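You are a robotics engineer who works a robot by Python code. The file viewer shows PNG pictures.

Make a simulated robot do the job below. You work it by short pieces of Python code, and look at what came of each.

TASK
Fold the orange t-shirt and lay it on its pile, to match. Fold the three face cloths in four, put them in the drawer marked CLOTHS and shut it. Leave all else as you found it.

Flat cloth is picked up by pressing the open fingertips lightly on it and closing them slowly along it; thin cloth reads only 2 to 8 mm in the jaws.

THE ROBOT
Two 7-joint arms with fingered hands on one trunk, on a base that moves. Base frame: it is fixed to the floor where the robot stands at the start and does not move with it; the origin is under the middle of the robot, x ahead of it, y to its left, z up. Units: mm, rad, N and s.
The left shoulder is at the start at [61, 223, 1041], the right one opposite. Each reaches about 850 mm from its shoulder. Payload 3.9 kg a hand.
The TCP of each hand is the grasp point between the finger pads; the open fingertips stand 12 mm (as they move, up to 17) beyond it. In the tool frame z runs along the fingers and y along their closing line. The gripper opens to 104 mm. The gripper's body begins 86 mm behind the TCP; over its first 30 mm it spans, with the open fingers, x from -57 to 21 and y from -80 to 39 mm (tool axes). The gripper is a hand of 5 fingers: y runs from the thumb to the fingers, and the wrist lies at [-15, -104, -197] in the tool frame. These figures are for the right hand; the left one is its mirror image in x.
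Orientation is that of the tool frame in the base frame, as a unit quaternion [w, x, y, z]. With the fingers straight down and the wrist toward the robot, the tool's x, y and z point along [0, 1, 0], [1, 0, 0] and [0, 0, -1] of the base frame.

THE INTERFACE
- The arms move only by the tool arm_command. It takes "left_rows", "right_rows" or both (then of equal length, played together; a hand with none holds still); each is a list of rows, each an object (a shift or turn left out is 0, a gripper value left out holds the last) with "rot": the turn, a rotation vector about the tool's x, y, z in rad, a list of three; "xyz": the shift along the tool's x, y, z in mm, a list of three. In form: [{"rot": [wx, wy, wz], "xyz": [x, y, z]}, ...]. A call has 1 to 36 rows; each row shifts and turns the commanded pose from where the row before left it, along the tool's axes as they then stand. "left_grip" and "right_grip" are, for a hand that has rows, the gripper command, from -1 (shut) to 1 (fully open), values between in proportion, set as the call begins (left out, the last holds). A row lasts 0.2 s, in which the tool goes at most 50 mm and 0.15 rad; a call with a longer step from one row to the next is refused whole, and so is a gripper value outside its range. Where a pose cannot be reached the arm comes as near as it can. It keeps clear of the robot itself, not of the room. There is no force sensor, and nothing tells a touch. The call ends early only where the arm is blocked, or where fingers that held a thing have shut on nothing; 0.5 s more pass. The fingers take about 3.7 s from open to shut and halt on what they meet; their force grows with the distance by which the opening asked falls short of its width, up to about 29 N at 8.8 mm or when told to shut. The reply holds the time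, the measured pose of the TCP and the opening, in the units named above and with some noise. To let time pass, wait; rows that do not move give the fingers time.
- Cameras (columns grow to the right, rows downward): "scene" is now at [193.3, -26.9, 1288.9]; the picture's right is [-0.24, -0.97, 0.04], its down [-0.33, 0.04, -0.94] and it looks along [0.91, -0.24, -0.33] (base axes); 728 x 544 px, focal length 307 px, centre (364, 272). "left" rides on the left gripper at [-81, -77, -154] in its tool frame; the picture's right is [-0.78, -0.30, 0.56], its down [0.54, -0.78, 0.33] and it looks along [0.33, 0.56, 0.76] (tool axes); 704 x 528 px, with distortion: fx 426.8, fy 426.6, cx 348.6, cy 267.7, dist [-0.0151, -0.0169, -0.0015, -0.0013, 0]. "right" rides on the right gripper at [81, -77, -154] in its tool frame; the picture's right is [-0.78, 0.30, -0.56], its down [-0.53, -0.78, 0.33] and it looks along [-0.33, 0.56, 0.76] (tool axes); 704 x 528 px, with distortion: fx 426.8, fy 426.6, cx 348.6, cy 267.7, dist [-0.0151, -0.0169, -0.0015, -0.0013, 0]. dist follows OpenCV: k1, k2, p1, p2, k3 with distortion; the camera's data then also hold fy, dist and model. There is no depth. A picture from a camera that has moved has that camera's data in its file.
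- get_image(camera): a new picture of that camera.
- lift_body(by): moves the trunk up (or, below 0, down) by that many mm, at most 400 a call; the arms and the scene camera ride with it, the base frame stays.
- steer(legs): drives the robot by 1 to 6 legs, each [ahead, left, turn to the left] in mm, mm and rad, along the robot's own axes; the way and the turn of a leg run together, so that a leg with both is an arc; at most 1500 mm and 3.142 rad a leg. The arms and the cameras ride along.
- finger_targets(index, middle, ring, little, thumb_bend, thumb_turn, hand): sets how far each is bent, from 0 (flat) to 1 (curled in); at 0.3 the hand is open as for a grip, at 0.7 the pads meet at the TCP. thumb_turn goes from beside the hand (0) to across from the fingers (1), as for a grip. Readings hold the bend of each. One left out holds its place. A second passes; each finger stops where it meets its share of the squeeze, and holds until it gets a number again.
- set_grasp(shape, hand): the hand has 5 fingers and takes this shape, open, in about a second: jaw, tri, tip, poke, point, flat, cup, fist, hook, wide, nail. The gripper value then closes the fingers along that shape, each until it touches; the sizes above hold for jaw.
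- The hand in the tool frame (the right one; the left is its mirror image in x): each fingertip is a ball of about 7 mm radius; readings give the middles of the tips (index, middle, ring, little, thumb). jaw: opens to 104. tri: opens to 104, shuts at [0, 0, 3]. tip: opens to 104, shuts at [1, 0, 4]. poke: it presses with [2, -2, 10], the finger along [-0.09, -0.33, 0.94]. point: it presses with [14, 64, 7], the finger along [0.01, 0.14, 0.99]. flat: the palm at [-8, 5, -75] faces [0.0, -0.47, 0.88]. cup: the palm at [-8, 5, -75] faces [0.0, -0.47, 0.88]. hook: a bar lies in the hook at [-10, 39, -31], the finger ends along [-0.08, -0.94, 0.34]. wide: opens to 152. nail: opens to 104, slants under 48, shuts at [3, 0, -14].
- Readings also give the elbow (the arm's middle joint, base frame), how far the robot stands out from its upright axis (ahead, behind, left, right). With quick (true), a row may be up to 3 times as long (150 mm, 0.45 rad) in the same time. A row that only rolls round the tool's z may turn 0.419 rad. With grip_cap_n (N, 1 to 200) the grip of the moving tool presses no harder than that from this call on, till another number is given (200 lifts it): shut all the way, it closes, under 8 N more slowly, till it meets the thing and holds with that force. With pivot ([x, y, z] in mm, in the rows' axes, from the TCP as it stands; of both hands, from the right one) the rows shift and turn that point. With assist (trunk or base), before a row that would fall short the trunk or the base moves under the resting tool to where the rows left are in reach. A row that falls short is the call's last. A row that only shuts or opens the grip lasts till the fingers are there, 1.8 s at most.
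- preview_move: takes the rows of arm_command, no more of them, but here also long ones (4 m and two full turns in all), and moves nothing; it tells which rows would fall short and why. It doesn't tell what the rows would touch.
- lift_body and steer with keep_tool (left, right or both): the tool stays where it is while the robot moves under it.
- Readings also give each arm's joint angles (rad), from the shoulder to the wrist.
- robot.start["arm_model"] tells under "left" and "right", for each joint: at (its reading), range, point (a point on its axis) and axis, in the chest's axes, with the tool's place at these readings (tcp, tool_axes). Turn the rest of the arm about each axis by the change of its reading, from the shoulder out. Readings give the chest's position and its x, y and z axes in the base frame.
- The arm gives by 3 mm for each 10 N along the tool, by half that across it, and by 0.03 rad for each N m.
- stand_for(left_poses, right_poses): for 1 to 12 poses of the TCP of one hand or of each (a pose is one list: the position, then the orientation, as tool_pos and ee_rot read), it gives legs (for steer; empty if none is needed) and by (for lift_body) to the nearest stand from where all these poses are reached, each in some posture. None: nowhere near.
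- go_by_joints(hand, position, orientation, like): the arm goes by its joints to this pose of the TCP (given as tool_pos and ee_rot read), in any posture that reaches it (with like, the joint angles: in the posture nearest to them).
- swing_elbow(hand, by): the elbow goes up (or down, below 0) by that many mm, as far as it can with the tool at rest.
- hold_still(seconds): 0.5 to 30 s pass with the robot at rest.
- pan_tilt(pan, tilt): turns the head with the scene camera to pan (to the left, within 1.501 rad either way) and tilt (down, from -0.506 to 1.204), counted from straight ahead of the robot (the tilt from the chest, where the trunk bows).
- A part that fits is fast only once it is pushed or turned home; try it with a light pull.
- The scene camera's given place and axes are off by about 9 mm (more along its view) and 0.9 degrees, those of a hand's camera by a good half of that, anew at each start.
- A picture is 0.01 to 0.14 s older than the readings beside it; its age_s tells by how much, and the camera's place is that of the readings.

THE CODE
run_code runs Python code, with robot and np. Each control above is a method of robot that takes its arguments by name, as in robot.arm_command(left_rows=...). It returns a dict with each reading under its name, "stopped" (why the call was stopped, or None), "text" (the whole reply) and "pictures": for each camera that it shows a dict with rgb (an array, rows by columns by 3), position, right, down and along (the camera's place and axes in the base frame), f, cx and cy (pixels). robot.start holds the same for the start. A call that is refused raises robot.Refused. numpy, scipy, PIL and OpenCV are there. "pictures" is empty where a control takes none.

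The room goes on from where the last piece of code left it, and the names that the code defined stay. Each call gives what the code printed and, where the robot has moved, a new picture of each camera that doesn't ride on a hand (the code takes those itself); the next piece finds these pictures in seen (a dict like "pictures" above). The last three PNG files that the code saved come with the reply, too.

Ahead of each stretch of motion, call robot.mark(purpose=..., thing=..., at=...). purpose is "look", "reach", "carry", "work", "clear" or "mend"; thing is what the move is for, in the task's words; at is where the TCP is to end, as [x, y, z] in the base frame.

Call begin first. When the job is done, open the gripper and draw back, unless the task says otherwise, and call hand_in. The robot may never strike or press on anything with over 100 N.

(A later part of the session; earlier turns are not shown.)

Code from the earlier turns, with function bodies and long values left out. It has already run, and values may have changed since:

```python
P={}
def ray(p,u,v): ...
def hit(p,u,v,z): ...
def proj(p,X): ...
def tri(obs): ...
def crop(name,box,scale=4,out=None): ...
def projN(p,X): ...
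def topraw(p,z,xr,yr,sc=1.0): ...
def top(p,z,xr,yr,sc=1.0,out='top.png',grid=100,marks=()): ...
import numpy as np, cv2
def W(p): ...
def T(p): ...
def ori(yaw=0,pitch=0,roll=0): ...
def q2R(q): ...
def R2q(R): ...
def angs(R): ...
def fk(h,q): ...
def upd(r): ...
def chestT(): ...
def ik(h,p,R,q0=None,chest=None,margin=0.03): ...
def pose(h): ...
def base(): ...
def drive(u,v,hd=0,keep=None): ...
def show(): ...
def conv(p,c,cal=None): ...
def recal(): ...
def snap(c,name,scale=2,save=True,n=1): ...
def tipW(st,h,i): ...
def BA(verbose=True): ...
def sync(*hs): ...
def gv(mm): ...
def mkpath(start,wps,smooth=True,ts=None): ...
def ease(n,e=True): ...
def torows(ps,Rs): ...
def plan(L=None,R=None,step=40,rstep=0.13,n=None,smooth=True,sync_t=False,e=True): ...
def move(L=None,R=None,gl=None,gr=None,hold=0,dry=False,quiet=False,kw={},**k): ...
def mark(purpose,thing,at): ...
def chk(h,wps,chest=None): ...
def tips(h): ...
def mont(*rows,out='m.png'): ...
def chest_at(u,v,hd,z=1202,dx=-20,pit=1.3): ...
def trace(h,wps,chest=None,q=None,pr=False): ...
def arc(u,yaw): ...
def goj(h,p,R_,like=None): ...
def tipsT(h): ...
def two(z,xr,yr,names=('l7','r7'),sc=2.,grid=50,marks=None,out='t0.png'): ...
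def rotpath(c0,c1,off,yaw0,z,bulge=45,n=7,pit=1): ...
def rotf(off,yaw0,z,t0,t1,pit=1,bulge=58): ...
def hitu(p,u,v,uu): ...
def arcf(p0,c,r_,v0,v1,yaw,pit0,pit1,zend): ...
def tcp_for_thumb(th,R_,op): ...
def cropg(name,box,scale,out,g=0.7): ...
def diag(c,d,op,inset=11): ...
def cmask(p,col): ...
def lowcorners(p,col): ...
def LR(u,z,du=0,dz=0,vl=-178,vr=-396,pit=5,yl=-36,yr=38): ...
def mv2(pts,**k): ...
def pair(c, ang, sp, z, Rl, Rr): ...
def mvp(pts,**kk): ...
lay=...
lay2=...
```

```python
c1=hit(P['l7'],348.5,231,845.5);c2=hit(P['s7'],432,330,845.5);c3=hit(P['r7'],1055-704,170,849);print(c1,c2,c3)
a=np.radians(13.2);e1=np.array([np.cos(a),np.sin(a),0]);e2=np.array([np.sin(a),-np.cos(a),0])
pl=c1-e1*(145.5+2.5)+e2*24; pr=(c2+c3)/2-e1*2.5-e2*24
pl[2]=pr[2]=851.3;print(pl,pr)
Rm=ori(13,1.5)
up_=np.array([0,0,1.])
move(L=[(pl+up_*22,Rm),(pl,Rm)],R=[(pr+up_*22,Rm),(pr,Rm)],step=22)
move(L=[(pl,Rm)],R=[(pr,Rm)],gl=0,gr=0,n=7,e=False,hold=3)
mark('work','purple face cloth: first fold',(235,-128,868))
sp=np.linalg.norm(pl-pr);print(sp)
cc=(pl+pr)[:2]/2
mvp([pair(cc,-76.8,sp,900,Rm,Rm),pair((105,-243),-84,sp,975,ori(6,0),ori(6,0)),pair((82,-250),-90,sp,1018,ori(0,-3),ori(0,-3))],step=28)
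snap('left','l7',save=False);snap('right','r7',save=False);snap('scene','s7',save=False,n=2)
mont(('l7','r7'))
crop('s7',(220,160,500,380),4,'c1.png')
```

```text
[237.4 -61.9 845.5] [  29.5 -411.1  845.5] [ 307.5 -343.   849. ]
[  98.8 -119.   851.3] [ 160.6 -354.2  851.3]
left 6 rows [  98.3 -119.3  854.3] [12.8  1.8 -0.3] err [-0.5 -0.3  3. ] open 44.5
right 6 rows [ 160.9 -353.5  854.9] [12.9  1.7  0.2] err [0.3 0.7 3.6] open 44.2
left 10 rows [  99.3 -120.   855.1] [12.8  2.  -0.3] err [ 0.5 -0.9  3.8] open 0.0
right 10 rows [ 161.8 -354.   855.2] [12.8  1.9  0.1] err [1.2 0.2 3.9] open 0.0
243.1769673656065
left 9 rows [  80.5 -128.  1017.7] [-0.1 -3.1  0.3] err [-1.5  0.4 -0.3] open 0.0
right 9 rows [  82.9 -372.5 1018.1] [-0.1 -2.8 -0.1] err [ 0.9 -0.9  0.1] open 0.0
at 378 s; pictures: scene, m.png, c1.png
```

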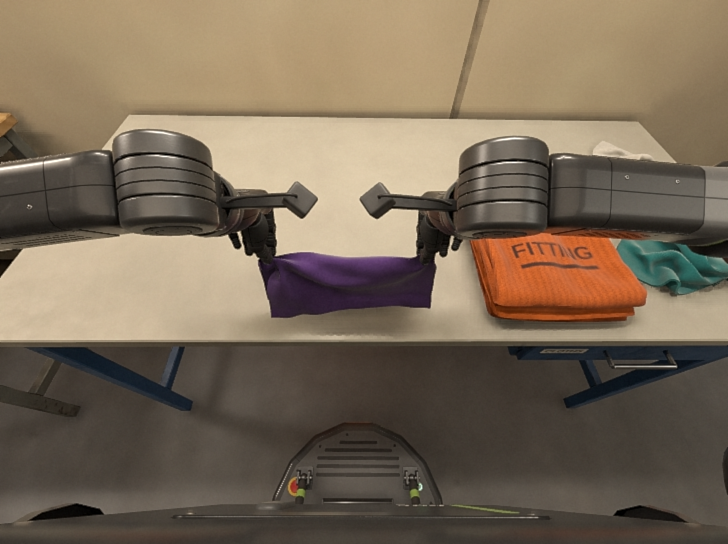

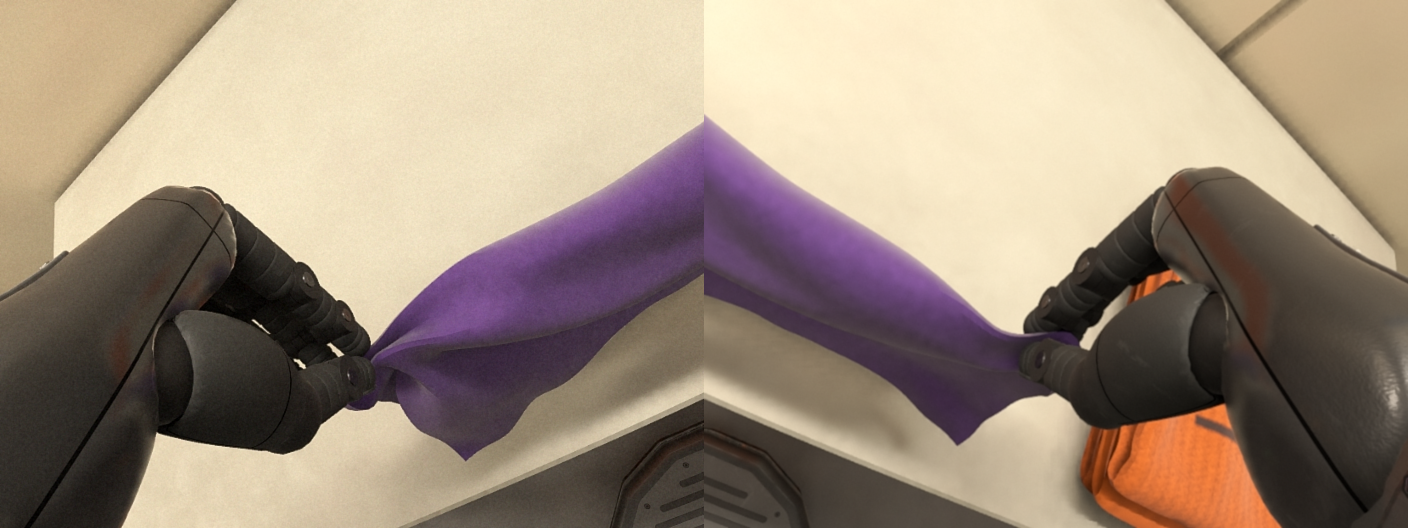

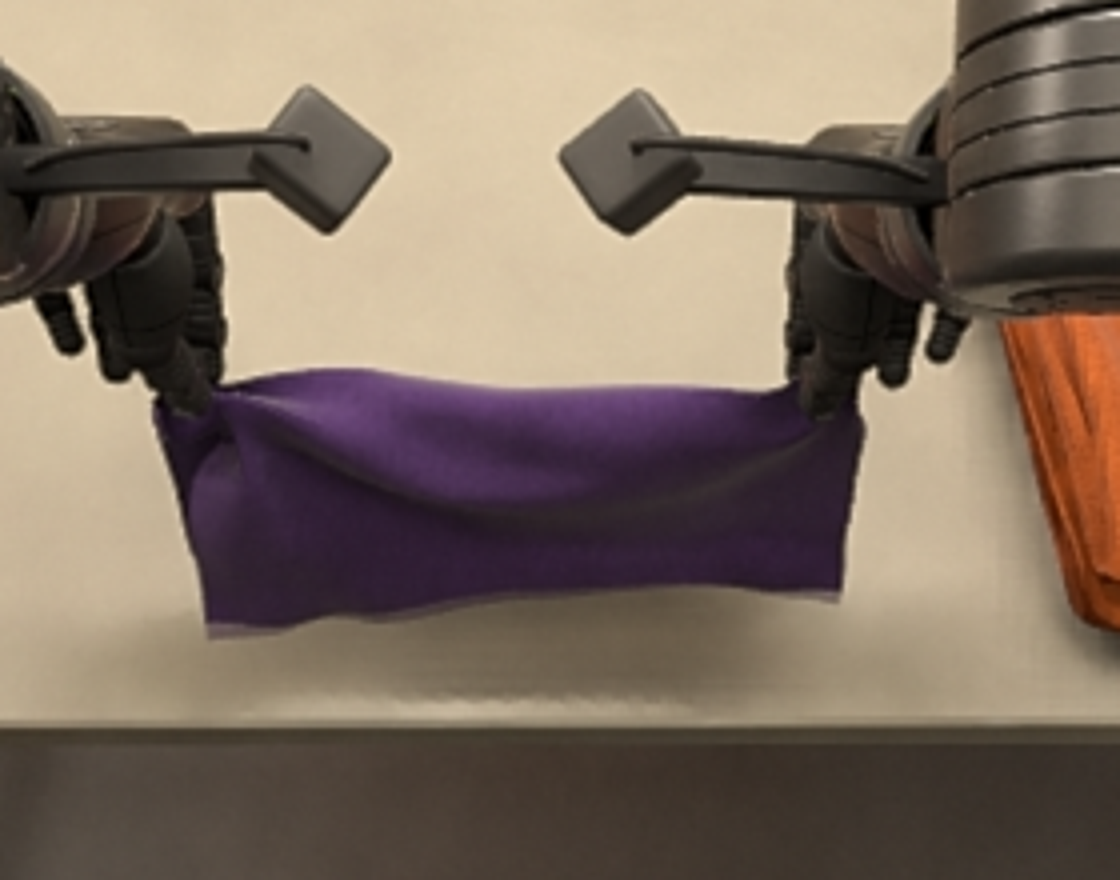

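```python
sp2=sp+10
mvp([pair((108,-250),-90,sp2,990,ori(0,-8),ori(0,-8)),pair((180,-250),-90,sp2,918,ori(0,-22),ori(0,-22)),pair((245,-250),-90,sp2,868,ori(0,-32),ori(0,-32))],step=22)
snap('left','l7',save=False);snap('right','r7',save=False);snap('scene','s7',save=False,n=2)
mont(('l7','r7'))
crop('s7',(220,160,500,380),4,'c1.png')
```

```text
left 12 rows [ 244.2 -123.4  867.4] [ -0.1 -31.8  -0.1] err [-0.8  0.  -0.6] open 0.0
right 12 rows [ 245.8 -376.9  868. ] [  0.1 -31.8  -0. ] err [ 0.8 -0.3  0. ] open 0.0
at 382 s; pictures: scene, m.png, c1.png
```

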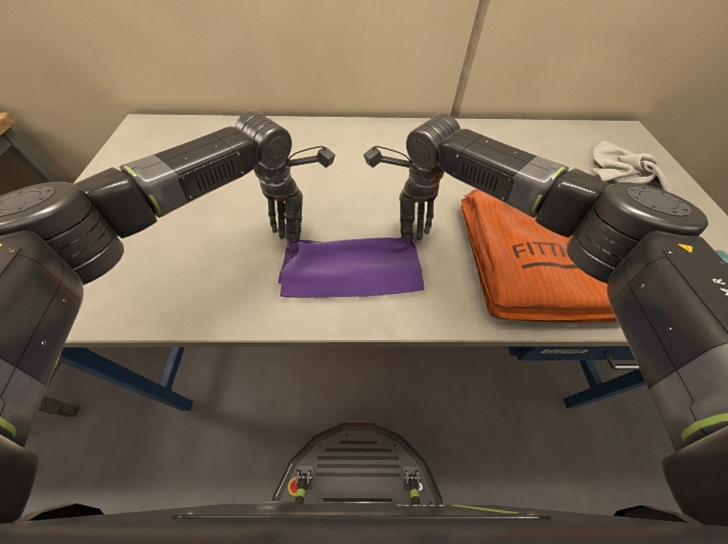

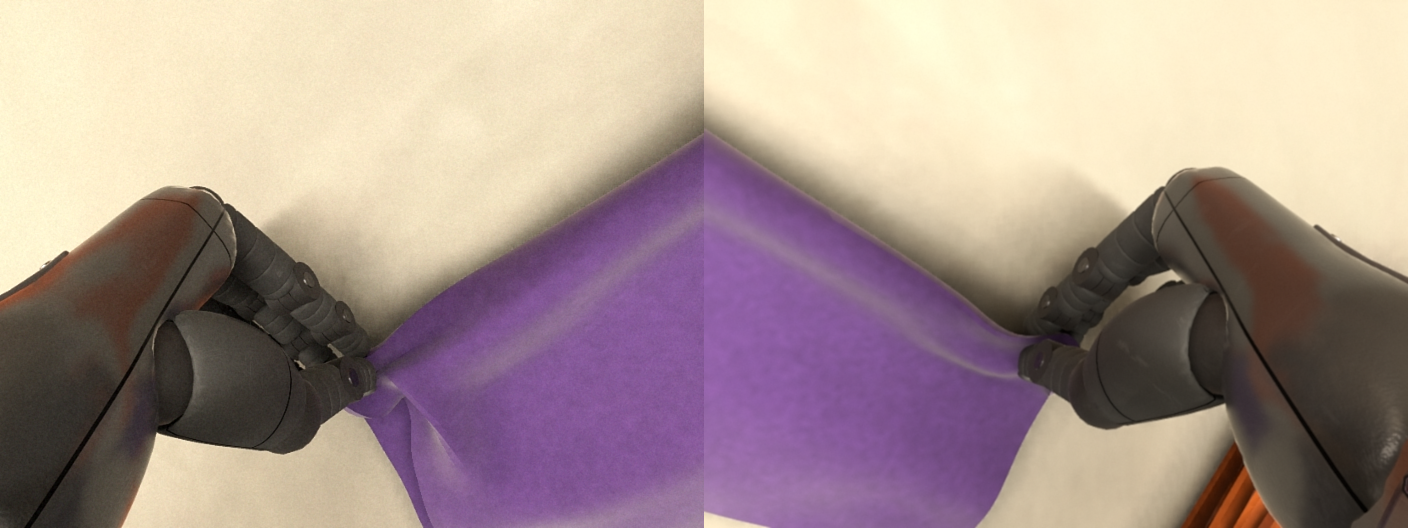

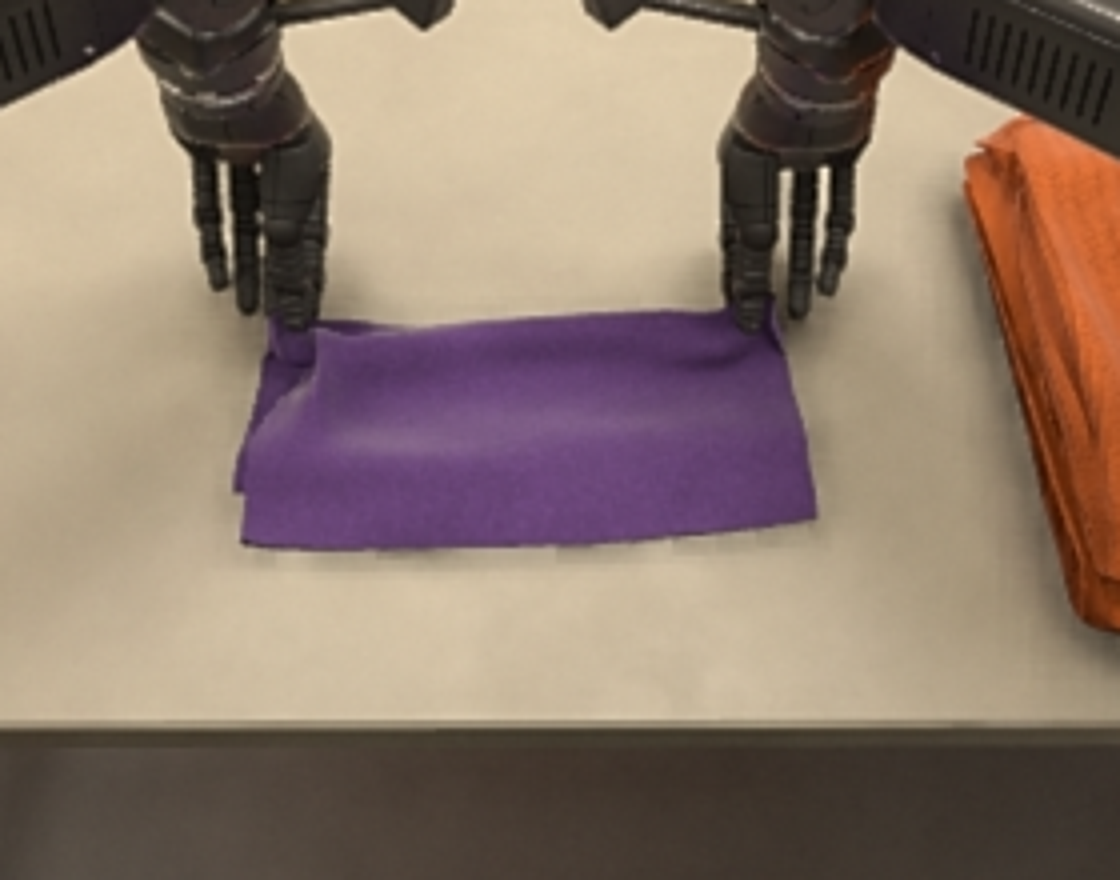

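```python
snap('scene','s7',save=False,n=4)
top(P['s7'],847,(50,300),(-430,-70),sc=3.0,out='t1.png',grid=50)
two(847,(50,300),(-430,-70),sc=1.9)
```

```text
at 382 s; pictures: t1.png, t0.png
```

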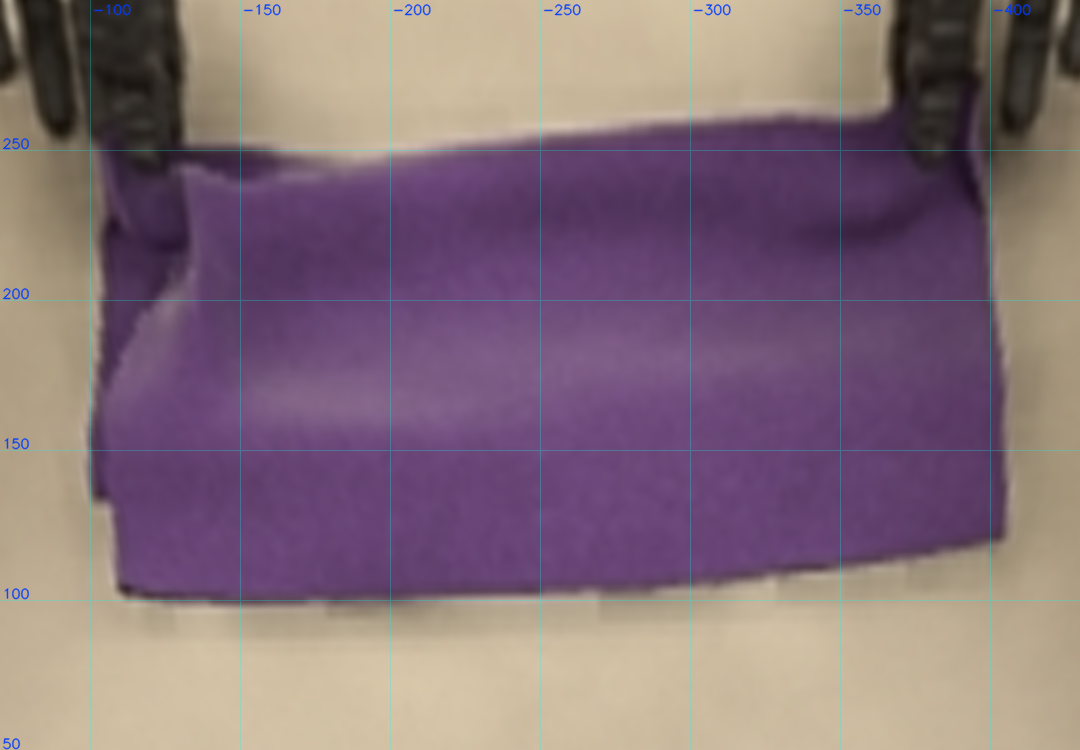

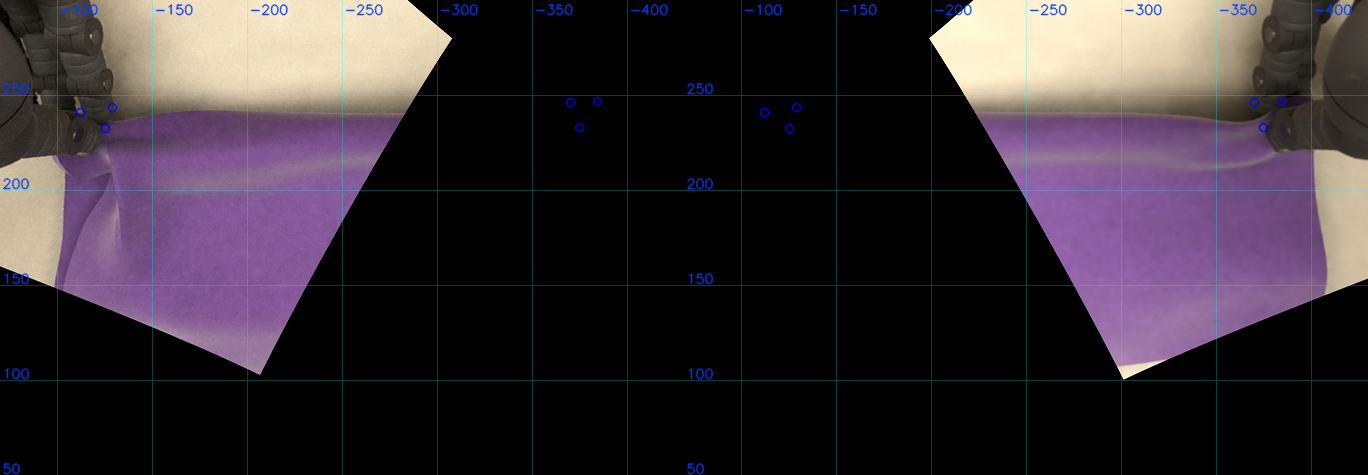

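```python
mark('clear','purple face cloth',(230,-130,930))
mvp([pair((252,-250),-90,sp2,869,ori(0,-24),ori(0,-24))],gl=40,gr=40,n=5,e=False)
mark('reach','purple face cloth: middle of the strip',(225,-250,880))
move(L=[((255,-122,912),ori(-3,-15)),((245,-130,945),ori(-45,-3)),((235,-175,940),ori(-85,0))],
     R=[((255,-378,912),ori(3,-15)),((205,-372,945),ori(45,-3)),((135,-335,940),ori(85,0))],gl=48,gr=48,step=45)
snap('left','l7',save=False);snap('right','r7',save=False);snap('scene','s7',save=False,n=3)
mont(('l7','r7'))
two(849,(50,300),(-430,-70),sc=1.9)
top(P['s7'],849,(50,300),(-430,-70),sc=3.0,out='t1.png',grid=50)
```

```text
left 5 rows [ 251.3 -123.   867.8] [ -0.1 -24.   -0. ] err [-0.7  0.4 -1.2] open 39.9
right 5 rows [ 252.8 -376.9  868.7] [ -0.2 -24.   -0.2] err [ 0.8 -0.3 -0.3] open 40.9
left 15 rows [ 234.5 -175.1  939. ] [-85.   -0.2  -0.2] err [-0.5 -0.1 -1. ] open 46.8
right 15 rows [ 136.3 -335.6  939.6] [84.8  0.1 -0.1] err [ 1.3 -0.6 -0.4] open 46.6
at 387 s; pictures: scene, m.png, t0.png, t1.png
```

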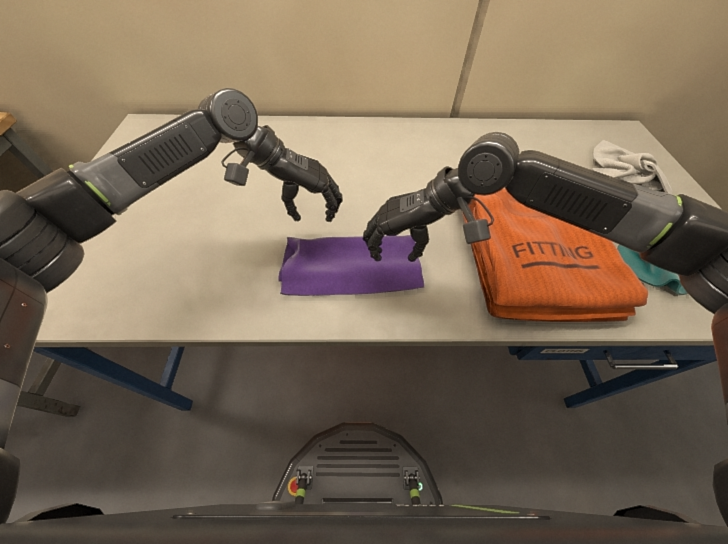

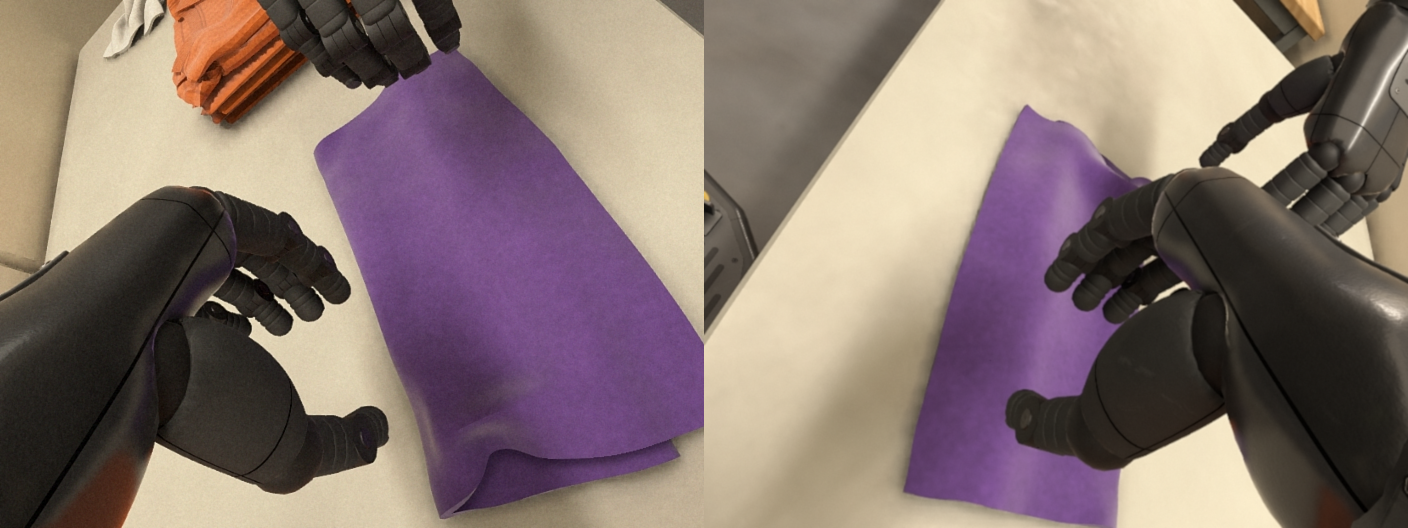

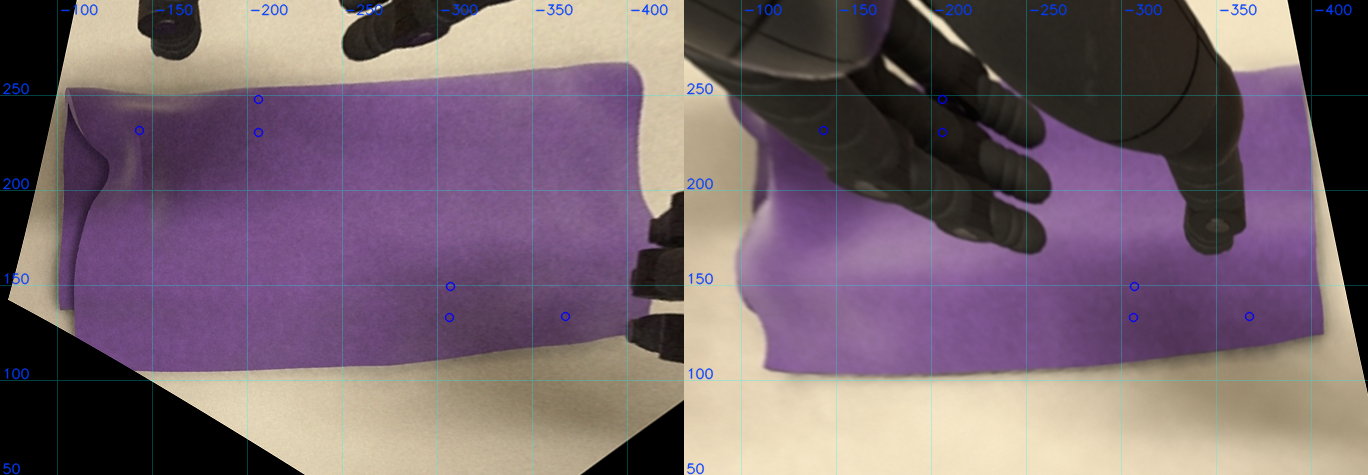

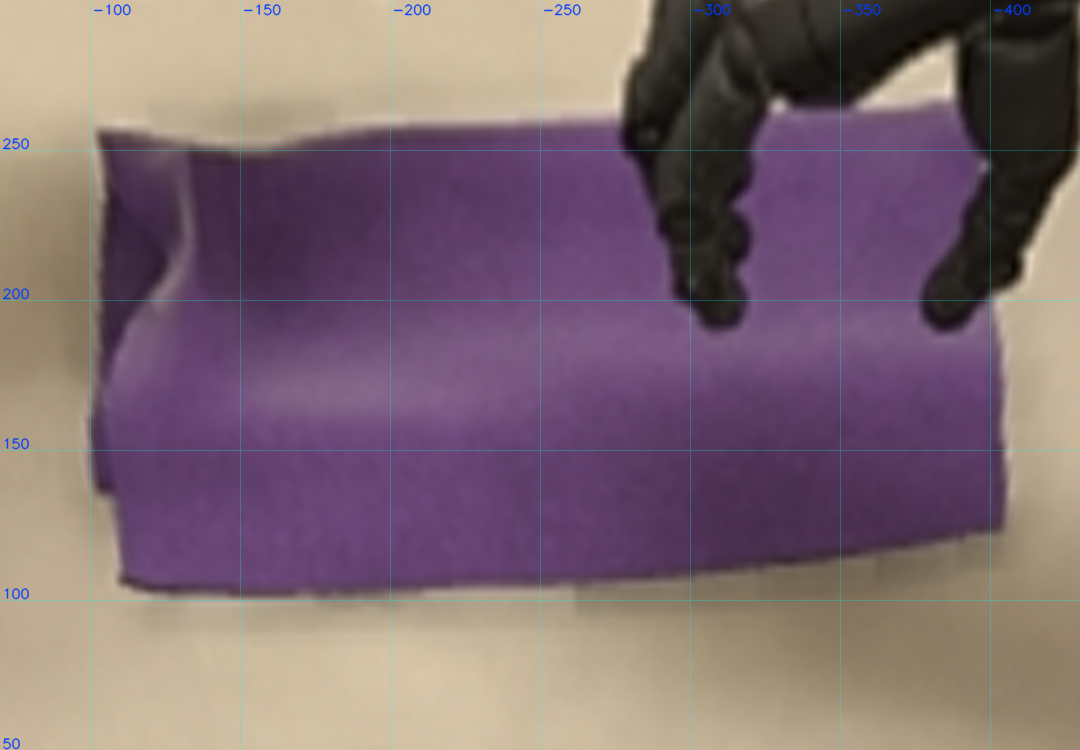

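```python
Rl=ori(-88,2.5);Rr=ori(92,2.5)
pl=np.array([240,-253,854.]);pr=np.array([144,-267,854.])
appL=[(pl+[0,15,55],Rl),(pl+up_*25,Rl),(pl,Rl)];appR=[(pr+[0,-15,55],Rr),(pr+up_*25,Rr),(pr,Rr)]
def ap(uc,v,z,sp,tilt=0,dv=0):
    # antiparallel pair, left hand far; tilt>0: hands lean toward +v (fingers point to -v)
    return ((uc+sp/2,v+dv,z),ori(-90,tilt)),((uc-sp/2,v-dv,z),ori(90,-tilt))
rest=[ap(190,-265,920,98),ap(150,-370,1010,100),ap(125,-465,1020,100),ap(125,-440,990,100,8),ap(125,-315,872,100,28)]
chk('left',appL+[p[0] for p in rest]);chk('right',appR+[p[1] for p in rest])
r=move(L=appL+[p[0] for p in rest],R=appR+[p[1] for p in rest],dry=True,step=45)
```

```text
left [ 240. -238.  909.] [-88.    2.5   0. ] e 0.0 0.000 [1.26, 0.4, -1.3, 1.16, 1.78, -1.13, -0.94]
left [ 240. -253.  879.] [-88.    2.5   0. ] e 0.0 0.000 [1.22, 0.35, -1.31, 1.11, 1.76, -1.08, -0.97]
left [ 240. -253.  854.] [-88.    2.5   0. ] e 0.0 0.000 [1.19, 0.33, -1.32, 1.06, 1.75, -1.06, -1.01]
left [ 239. -265.  920.] [-90.  -0.   0.] e 0.0 0.000 [1.31, 0.32, -1.32, 1.12, 1.75, -1.16, -0.9]
left [ 200. -370. 1010.] [-90.  -0.   0.] e 0.0 0.000 [1.47, 0.15, -1.33, 1.2, 1.72, -1.18, -0.59]
left [ 175. -465. 1020.] [-90.  -0.   0.] e 0.0 0.000 [1.52, -0.09, -1.37, 1.04, 1.7, -1.13, -0.5]
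left [ 175. -440.  990.] [-90.   8.   0.] e 0.0 0.000 [1.39, 0.06, -1.35, 1.21, 1.69, -1.0, -0.55]
left [ 175. -315.  872.] [-90.  28.   0.] e 0.0 0.000 [0.9, 0.41, -1.07, 1.33, 1.92, -0.9, -1.2]
right [ 144. -282.  909.] [92.   2.5  0. ] e 0.0 0.000 [1.26, 0.53, -1.41, 1.59, 1.7, -1.0, -0.7]
right [ 144. -267.  879.] [92.   2.5  0. ] e 0.0 0.000 [1.22, 0.48, -1.43, 1.54, 1.67, -0.96, -0.71]
right [ 144. -267.  854.] [92.   2.5  0. ] e 0.0 0.000 [1.18, 0.47, -1.45, 1.51, 1.66, -0.93, -0.75]
right [ 141. -265.  920.] [90. -0.  0.] e 0.0 0.000 [1.31, 0.49, -1.43, 1.61, 1.64, -1.01, -0.56]
right [ 100. -370. 1010.] [90. -0.  0.] e 0.0 0.000 [1.41, 0.83, -1.31, 1.9, 1.83, -1.17, -0.57]
right [  75. -465. 1020.] [90. -0.  0.] e 0.0 0.000 [1.38, 1.11, -1.26, 1.97, 1.97, -1.24, -0.77]
right [  75. -440.  990.] [90. -8.  0.] e 0.0 0.000 [1.4, 0.98, -1.34, 2.0, 1.79, -1.26, -0.61]
right [  75. -315.  872.] [ 90. -28.   0.] e 0.0 0.000 [1.34, 0.41, -1.6, 1.78, 1.35, -1.34, -0.2]
21 rows; every row is in reach
left fingertips at the last pose, as now bent (base frame): [[879.0, -454.0, 882.0], [896.0, -456.0, 882.0], [913.0, -457.0, 886.0], [928.0, -455.0, 898.0], [892.0, -399.0, 853.0]]
right fingertips at the last pose, as now bent (base frame): [[788.0, -389.0, 854.0], [804.0, -391.0, 854.0], [822.0, -390.0, 857.0], [836.0, -384.0, 867.0], [787.0, -443.0, 884.0]]
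at 387 s; pictures: scene
```

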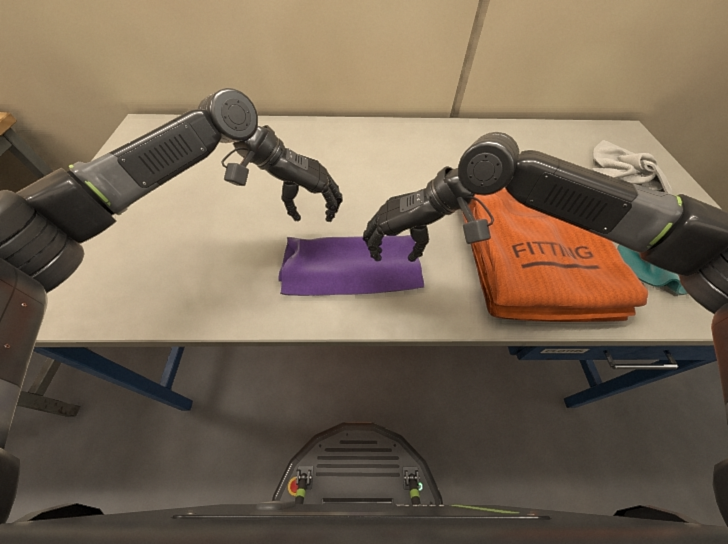

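```python
move(L=appL,R=appR,step=25)
snap('left','l8',save=False);snap('right','r8',save=False)
move(L=[(pl,Rl)],R=[(pr,Rr)],gl=0,gr=0,n=8,e=False,hold=3)
snap('left','l7',save=False);snap('right','r7',save=False);snap('scene','s7',save=False,n=3)
mont(('l8','r8'),('l7','r7'))
top(P['s7'],849,(50,300),(-430,-70),sc=3.0,out='t1.png',grid=50)
```

```text
left 7 rows [ 239.5 -254.   857.5] [-88.1   2.4  -0. ] err [-0.5 -1.   3.5] open 47.9
right 7 rows [ 145.3 -267.1  858.3] [91.8  2.7 -0.3] err [ 1.3 -0.1  4.3] open 48.0
left 11 rows [ 238.7 -255.   858.2] [-88.1   2.8   0. ] err [-1.3 -2.   4.2] open 0.0
right 11 rows [ 145.5 -265.9  858.8] [92.1  2.8 -0.3] err [1.5 1.1 4.8] open 0.0
at 394 s; pictures: scene, m.png, t1.png
```

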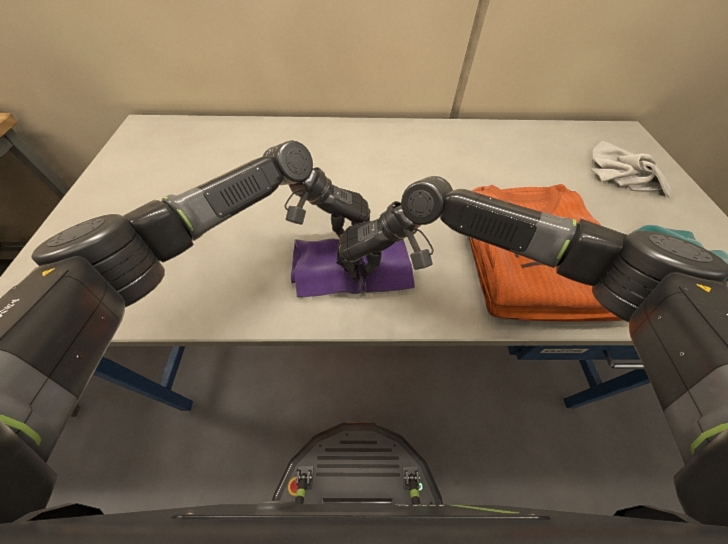

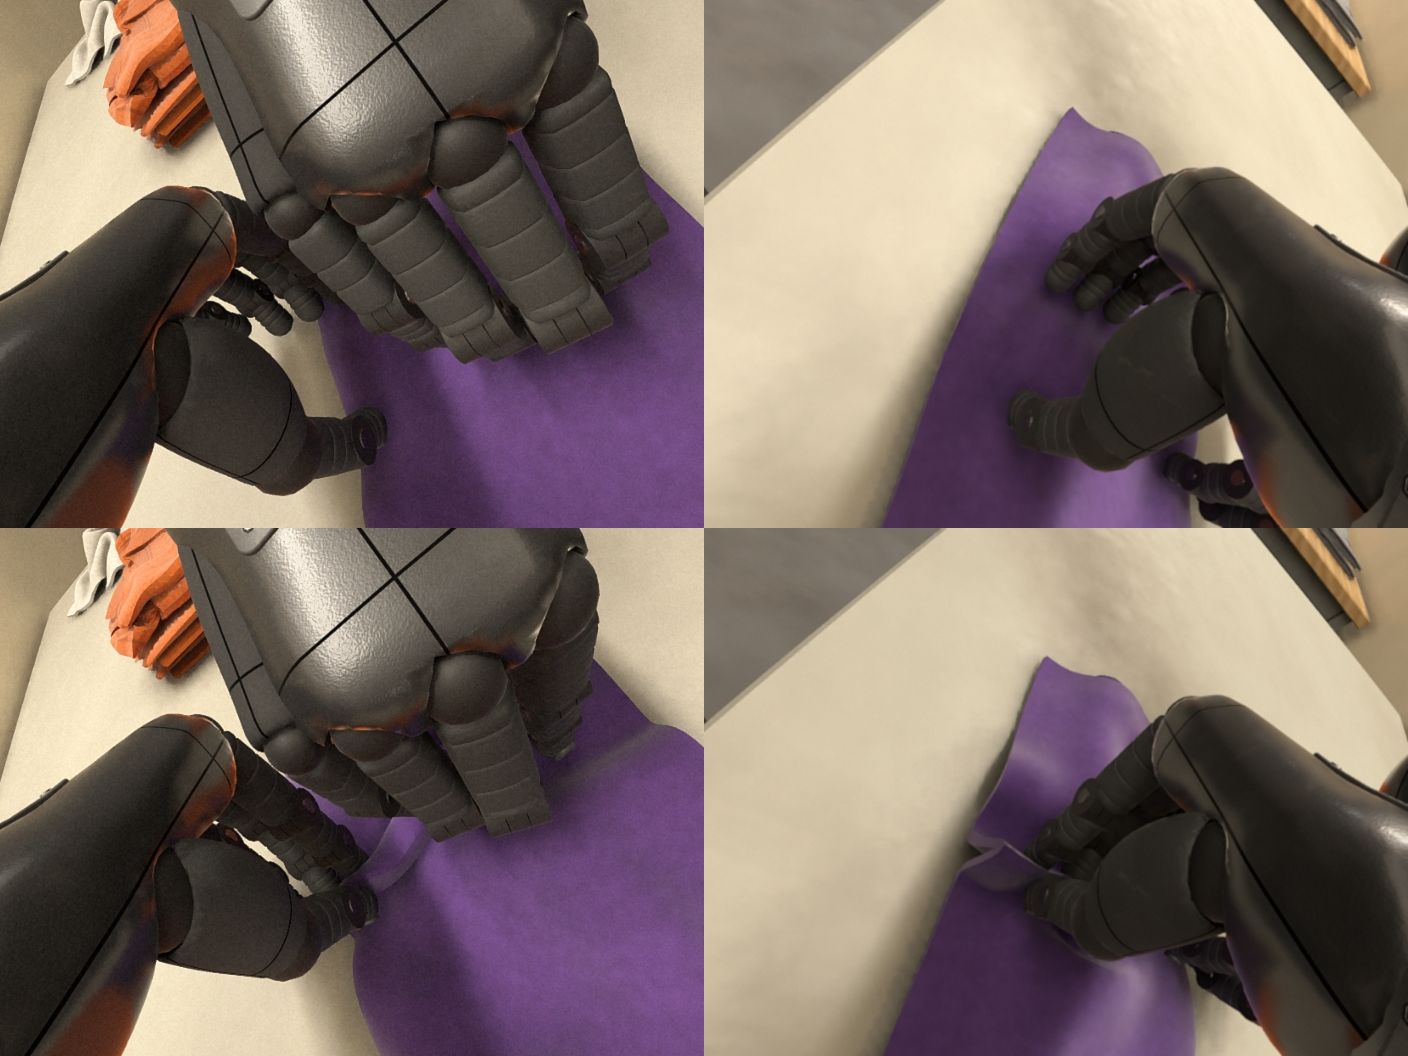

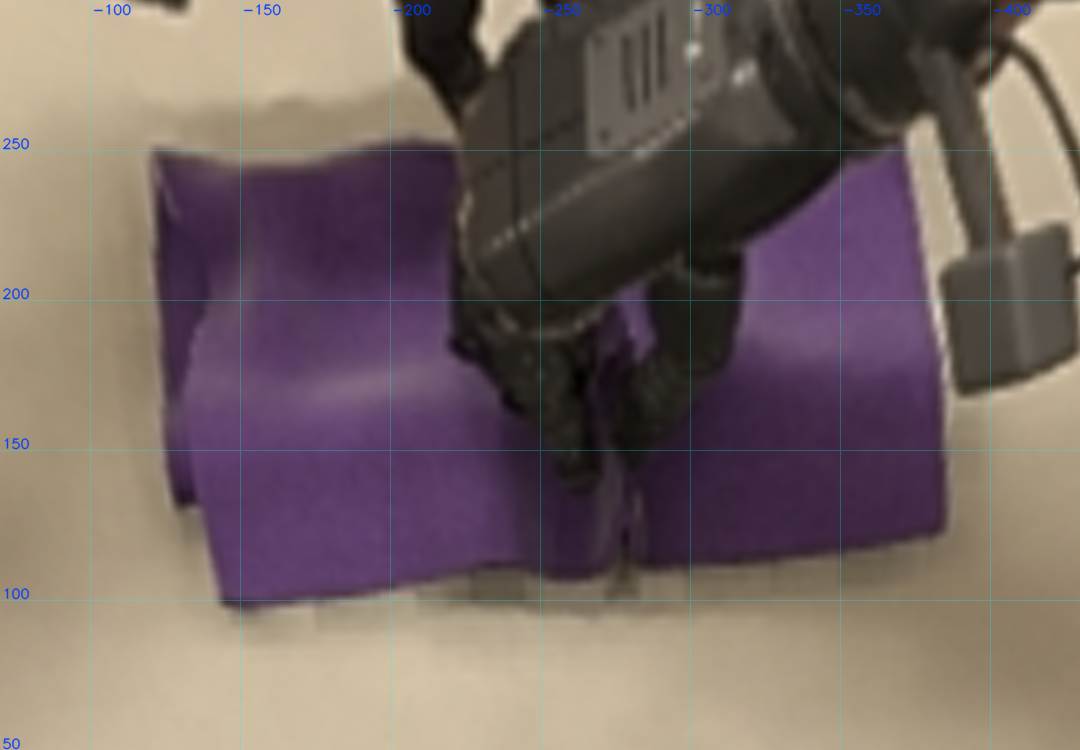

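```python
mark('work','purple face cloth: second fold',(175,-315,872))
mvp([ap(191,-262,905,98,0,5),ap(165,-330,985,101,0,2),ap(128,-455,1022,103)],step=28)
snap('left','l7',save=False);snap('right','r7',save=False);snap('scene','s7',save=False,n=3)
mont(('l7','r7'))
crop('s7',(340,180,560,380),5,'c1.png')
```

```text
left 14 rows [ 177.  -457.4 1020. ] [-90.3   0.   -0.2] err [-2.5 -2.4 -2. ] open 0.0
right 14 rows [  78.1 -456.8 1021.9] [90.3  0.1 -0.5] err [ 1.6 -1.8 -0.1] open 0.0
at 398 s; pictures: scene, m.png, c1.png
```

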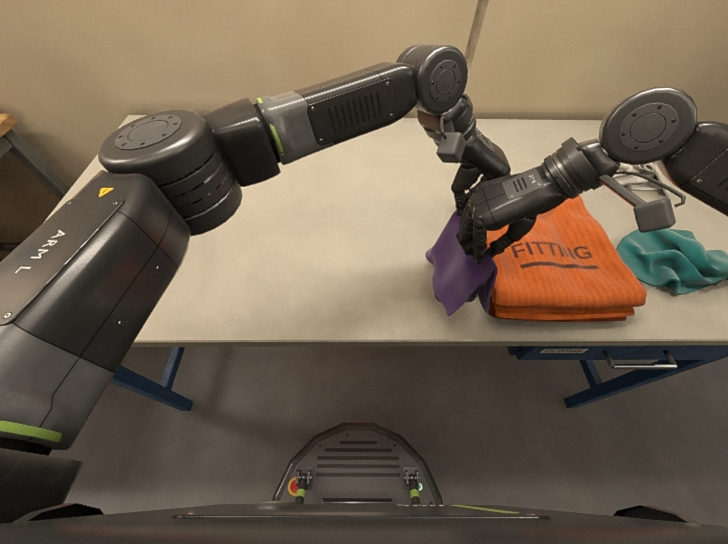

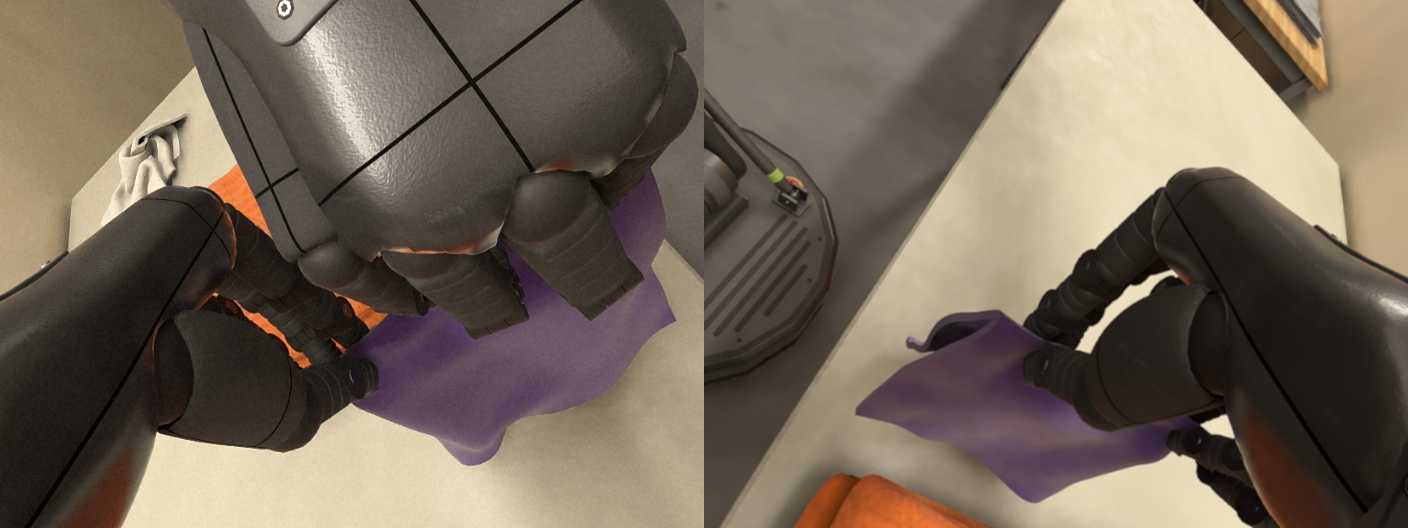

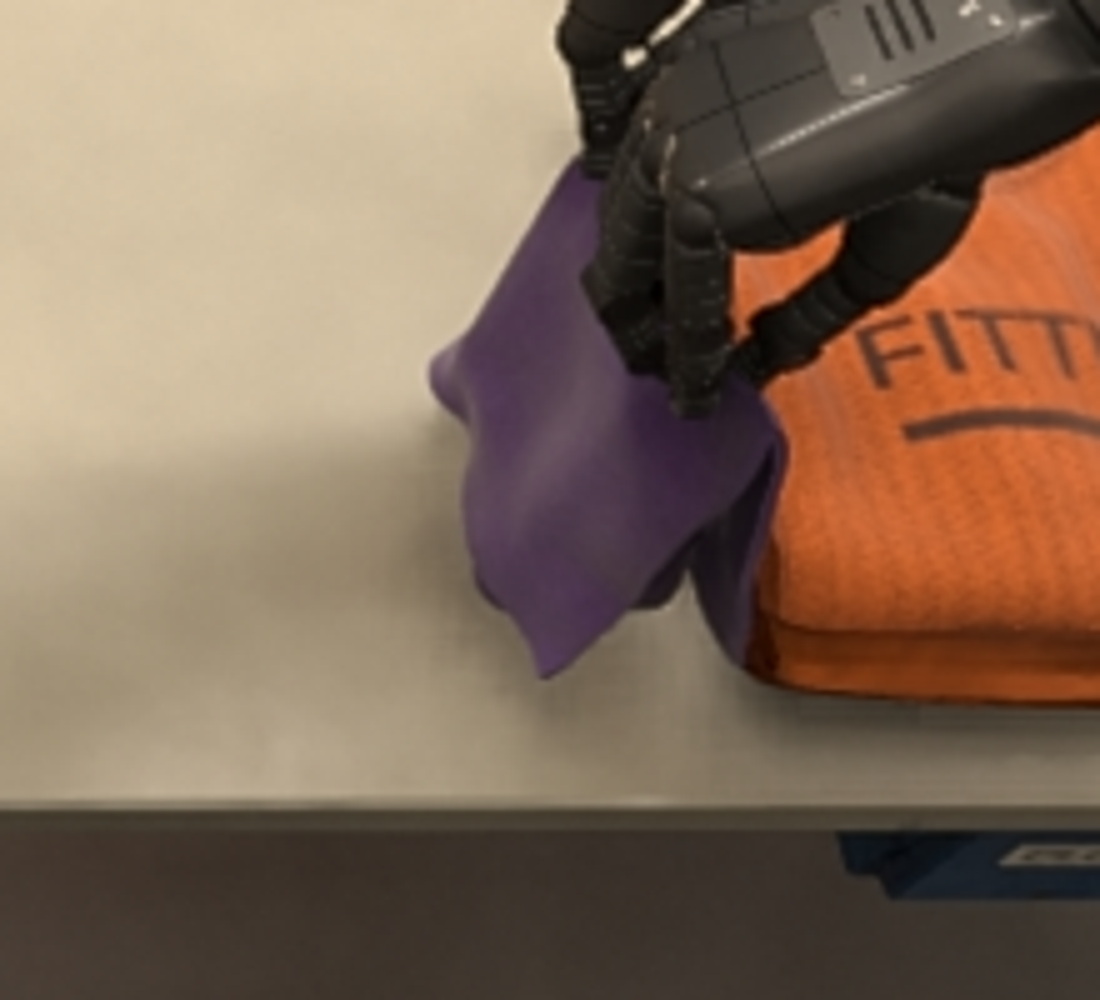

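```python
print(tri([(P['s7'],449.2,315.6),(P['l7'],676,321)]))
print(tri([(P['s7'],426.5,255),(P['l7'],475,463)]))
print(tri([(P['s7'],489,313),(P['r7'],856-704,413)]))
print(hit(P['r7'],856-704,413,880),hit(P['r7'],1035-704,501,880),hit(P['r7'],908-704,342,880))
```

```text
(array([  44.6, -437.1,  877.9]), [3.097452588386285, 3.097452588386378])
(array([ 189.3, -413.6,  874.3]), [1.8973447299812083, 1.8973447299812802])
(array([  36.3, -502.1,  906.5]), [0.7869327348218523, 0.7869327348218559])
[  40.7 -498.3  880. ] [ 180.6 -501.6  880. ] [  47.1 -444.9  880. ]
at 398 s; pictures: none, as the robot has not moved
```

```python
mvp([ap(128,-445,1006,103,24),ap(128,-395,978,103,30),ap(128,-345,930,103,30),ap(128,-290,872,103,30)],step=20)
snap('left','l7',save=False);snap('right','r7',save=False);snap('scene','s7',save=False,n=3)
mont(('l7','r7'))
crop('s7',(300,200,520,380),5,'c1.png')
```

```text
left 24 rows [ 177.2 -290.6  871. ] [-89.9  30.   -0.1] err [-2.3 -0.6 -1. ] open 0.0
right 24 rows [  78.5 -290.8  872.2] [ 90.1 -29.7  -0.1] err [ 2.  -0.8  0.2] open 0.0
at 407 s; pictures: scene, m.png, c1.png
```

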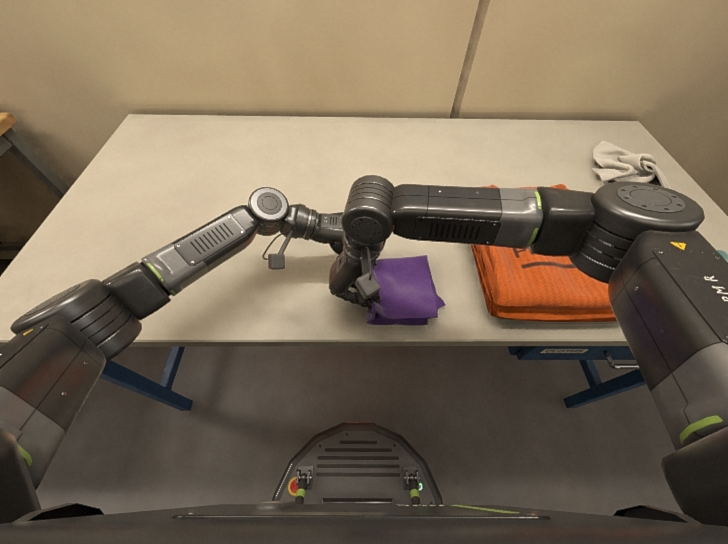

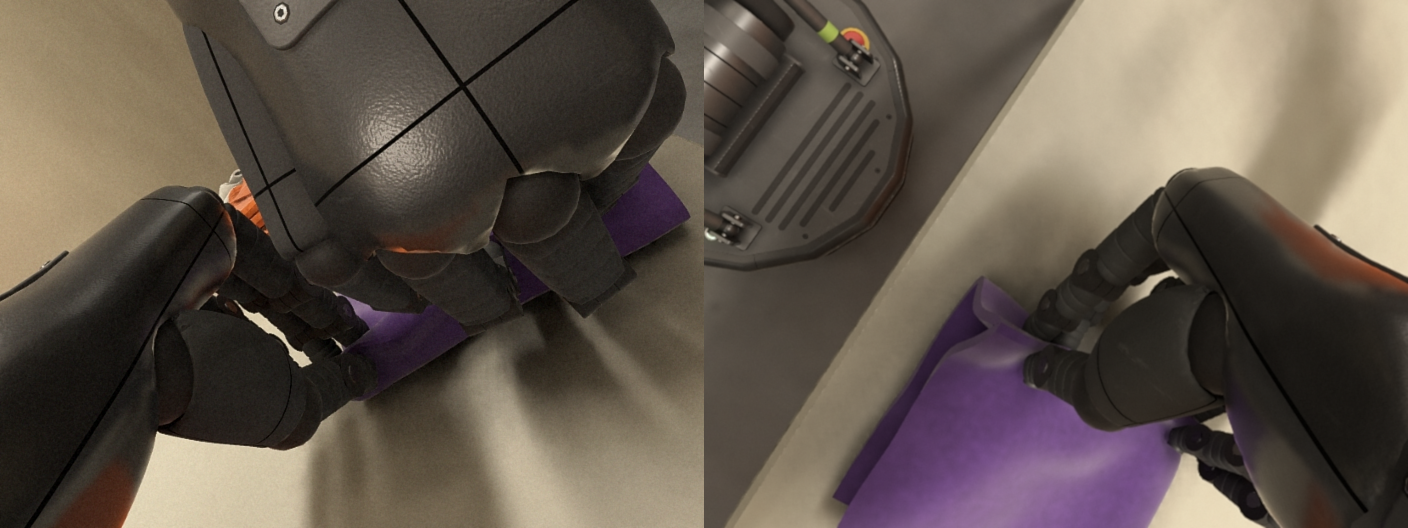

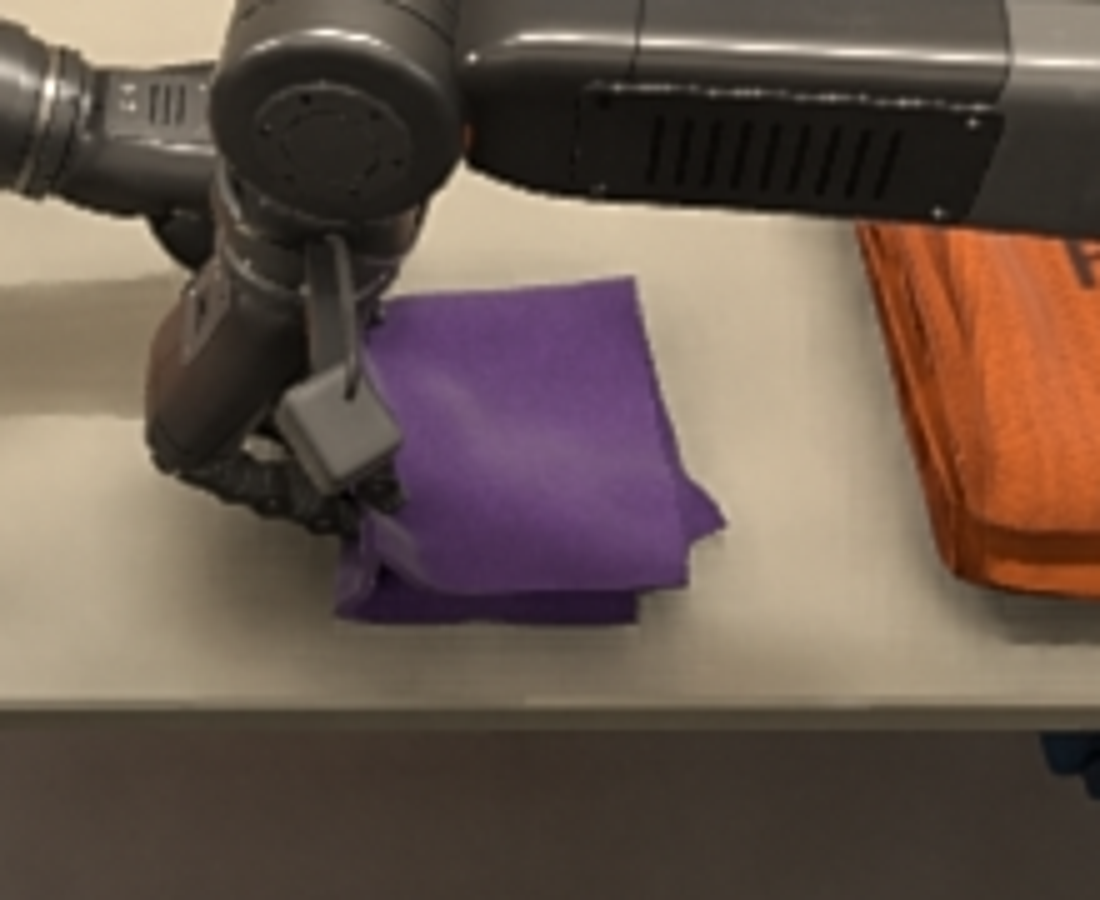

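```python
mark('clear','purple face cloth',(150,-150,980))
mvp([ap(128,-285,873,104,20)],gl=40,gr=40,n=5,e=False)
move(L=[((182,-270,915),ori(-88,12)),((170,-190,985),ori(-55,8)),((120,-100,1040),ori(-35,10))],
     R=[((72,-283,915),ori(88,-12)),((70,-370,990),ori(60,0)),((90,-520,1040),ori(35,10))],gl=44,gr=44,step=50)
snap('left','l7',save=False);snap('right','r7',save=False);snap('scene','s7',save=False,n=4)
mont(('l7','r7'))
top(P['s7'],856,(0,260),(-500,-240),sc=3.5,out='t1.png',grid=50)
```

```text
left 5 rows [ 179.6 -285.   871.7] [-89.9  20.   -0.1] err [-0.4  0.  -1.3] open 39.9
right 5 rows [  76.7 -284.7  873.2] [ 89.8 -20.   -0.2] err [0.7 0.3 0.2] open 41.2
left 11 rows [ 118.2 -100.1 1039.7] [-35.4  10.3   0.2] err [-1.8 -0.1 -0.3] open 43.0
right 11 rows [  89.4 -520.7 1039.8] [35.  10.1  0.2] err [-0.6 -0.7 -0.2] open 44.2
at 412 s; pictures: scene, m.png, t1.png
```

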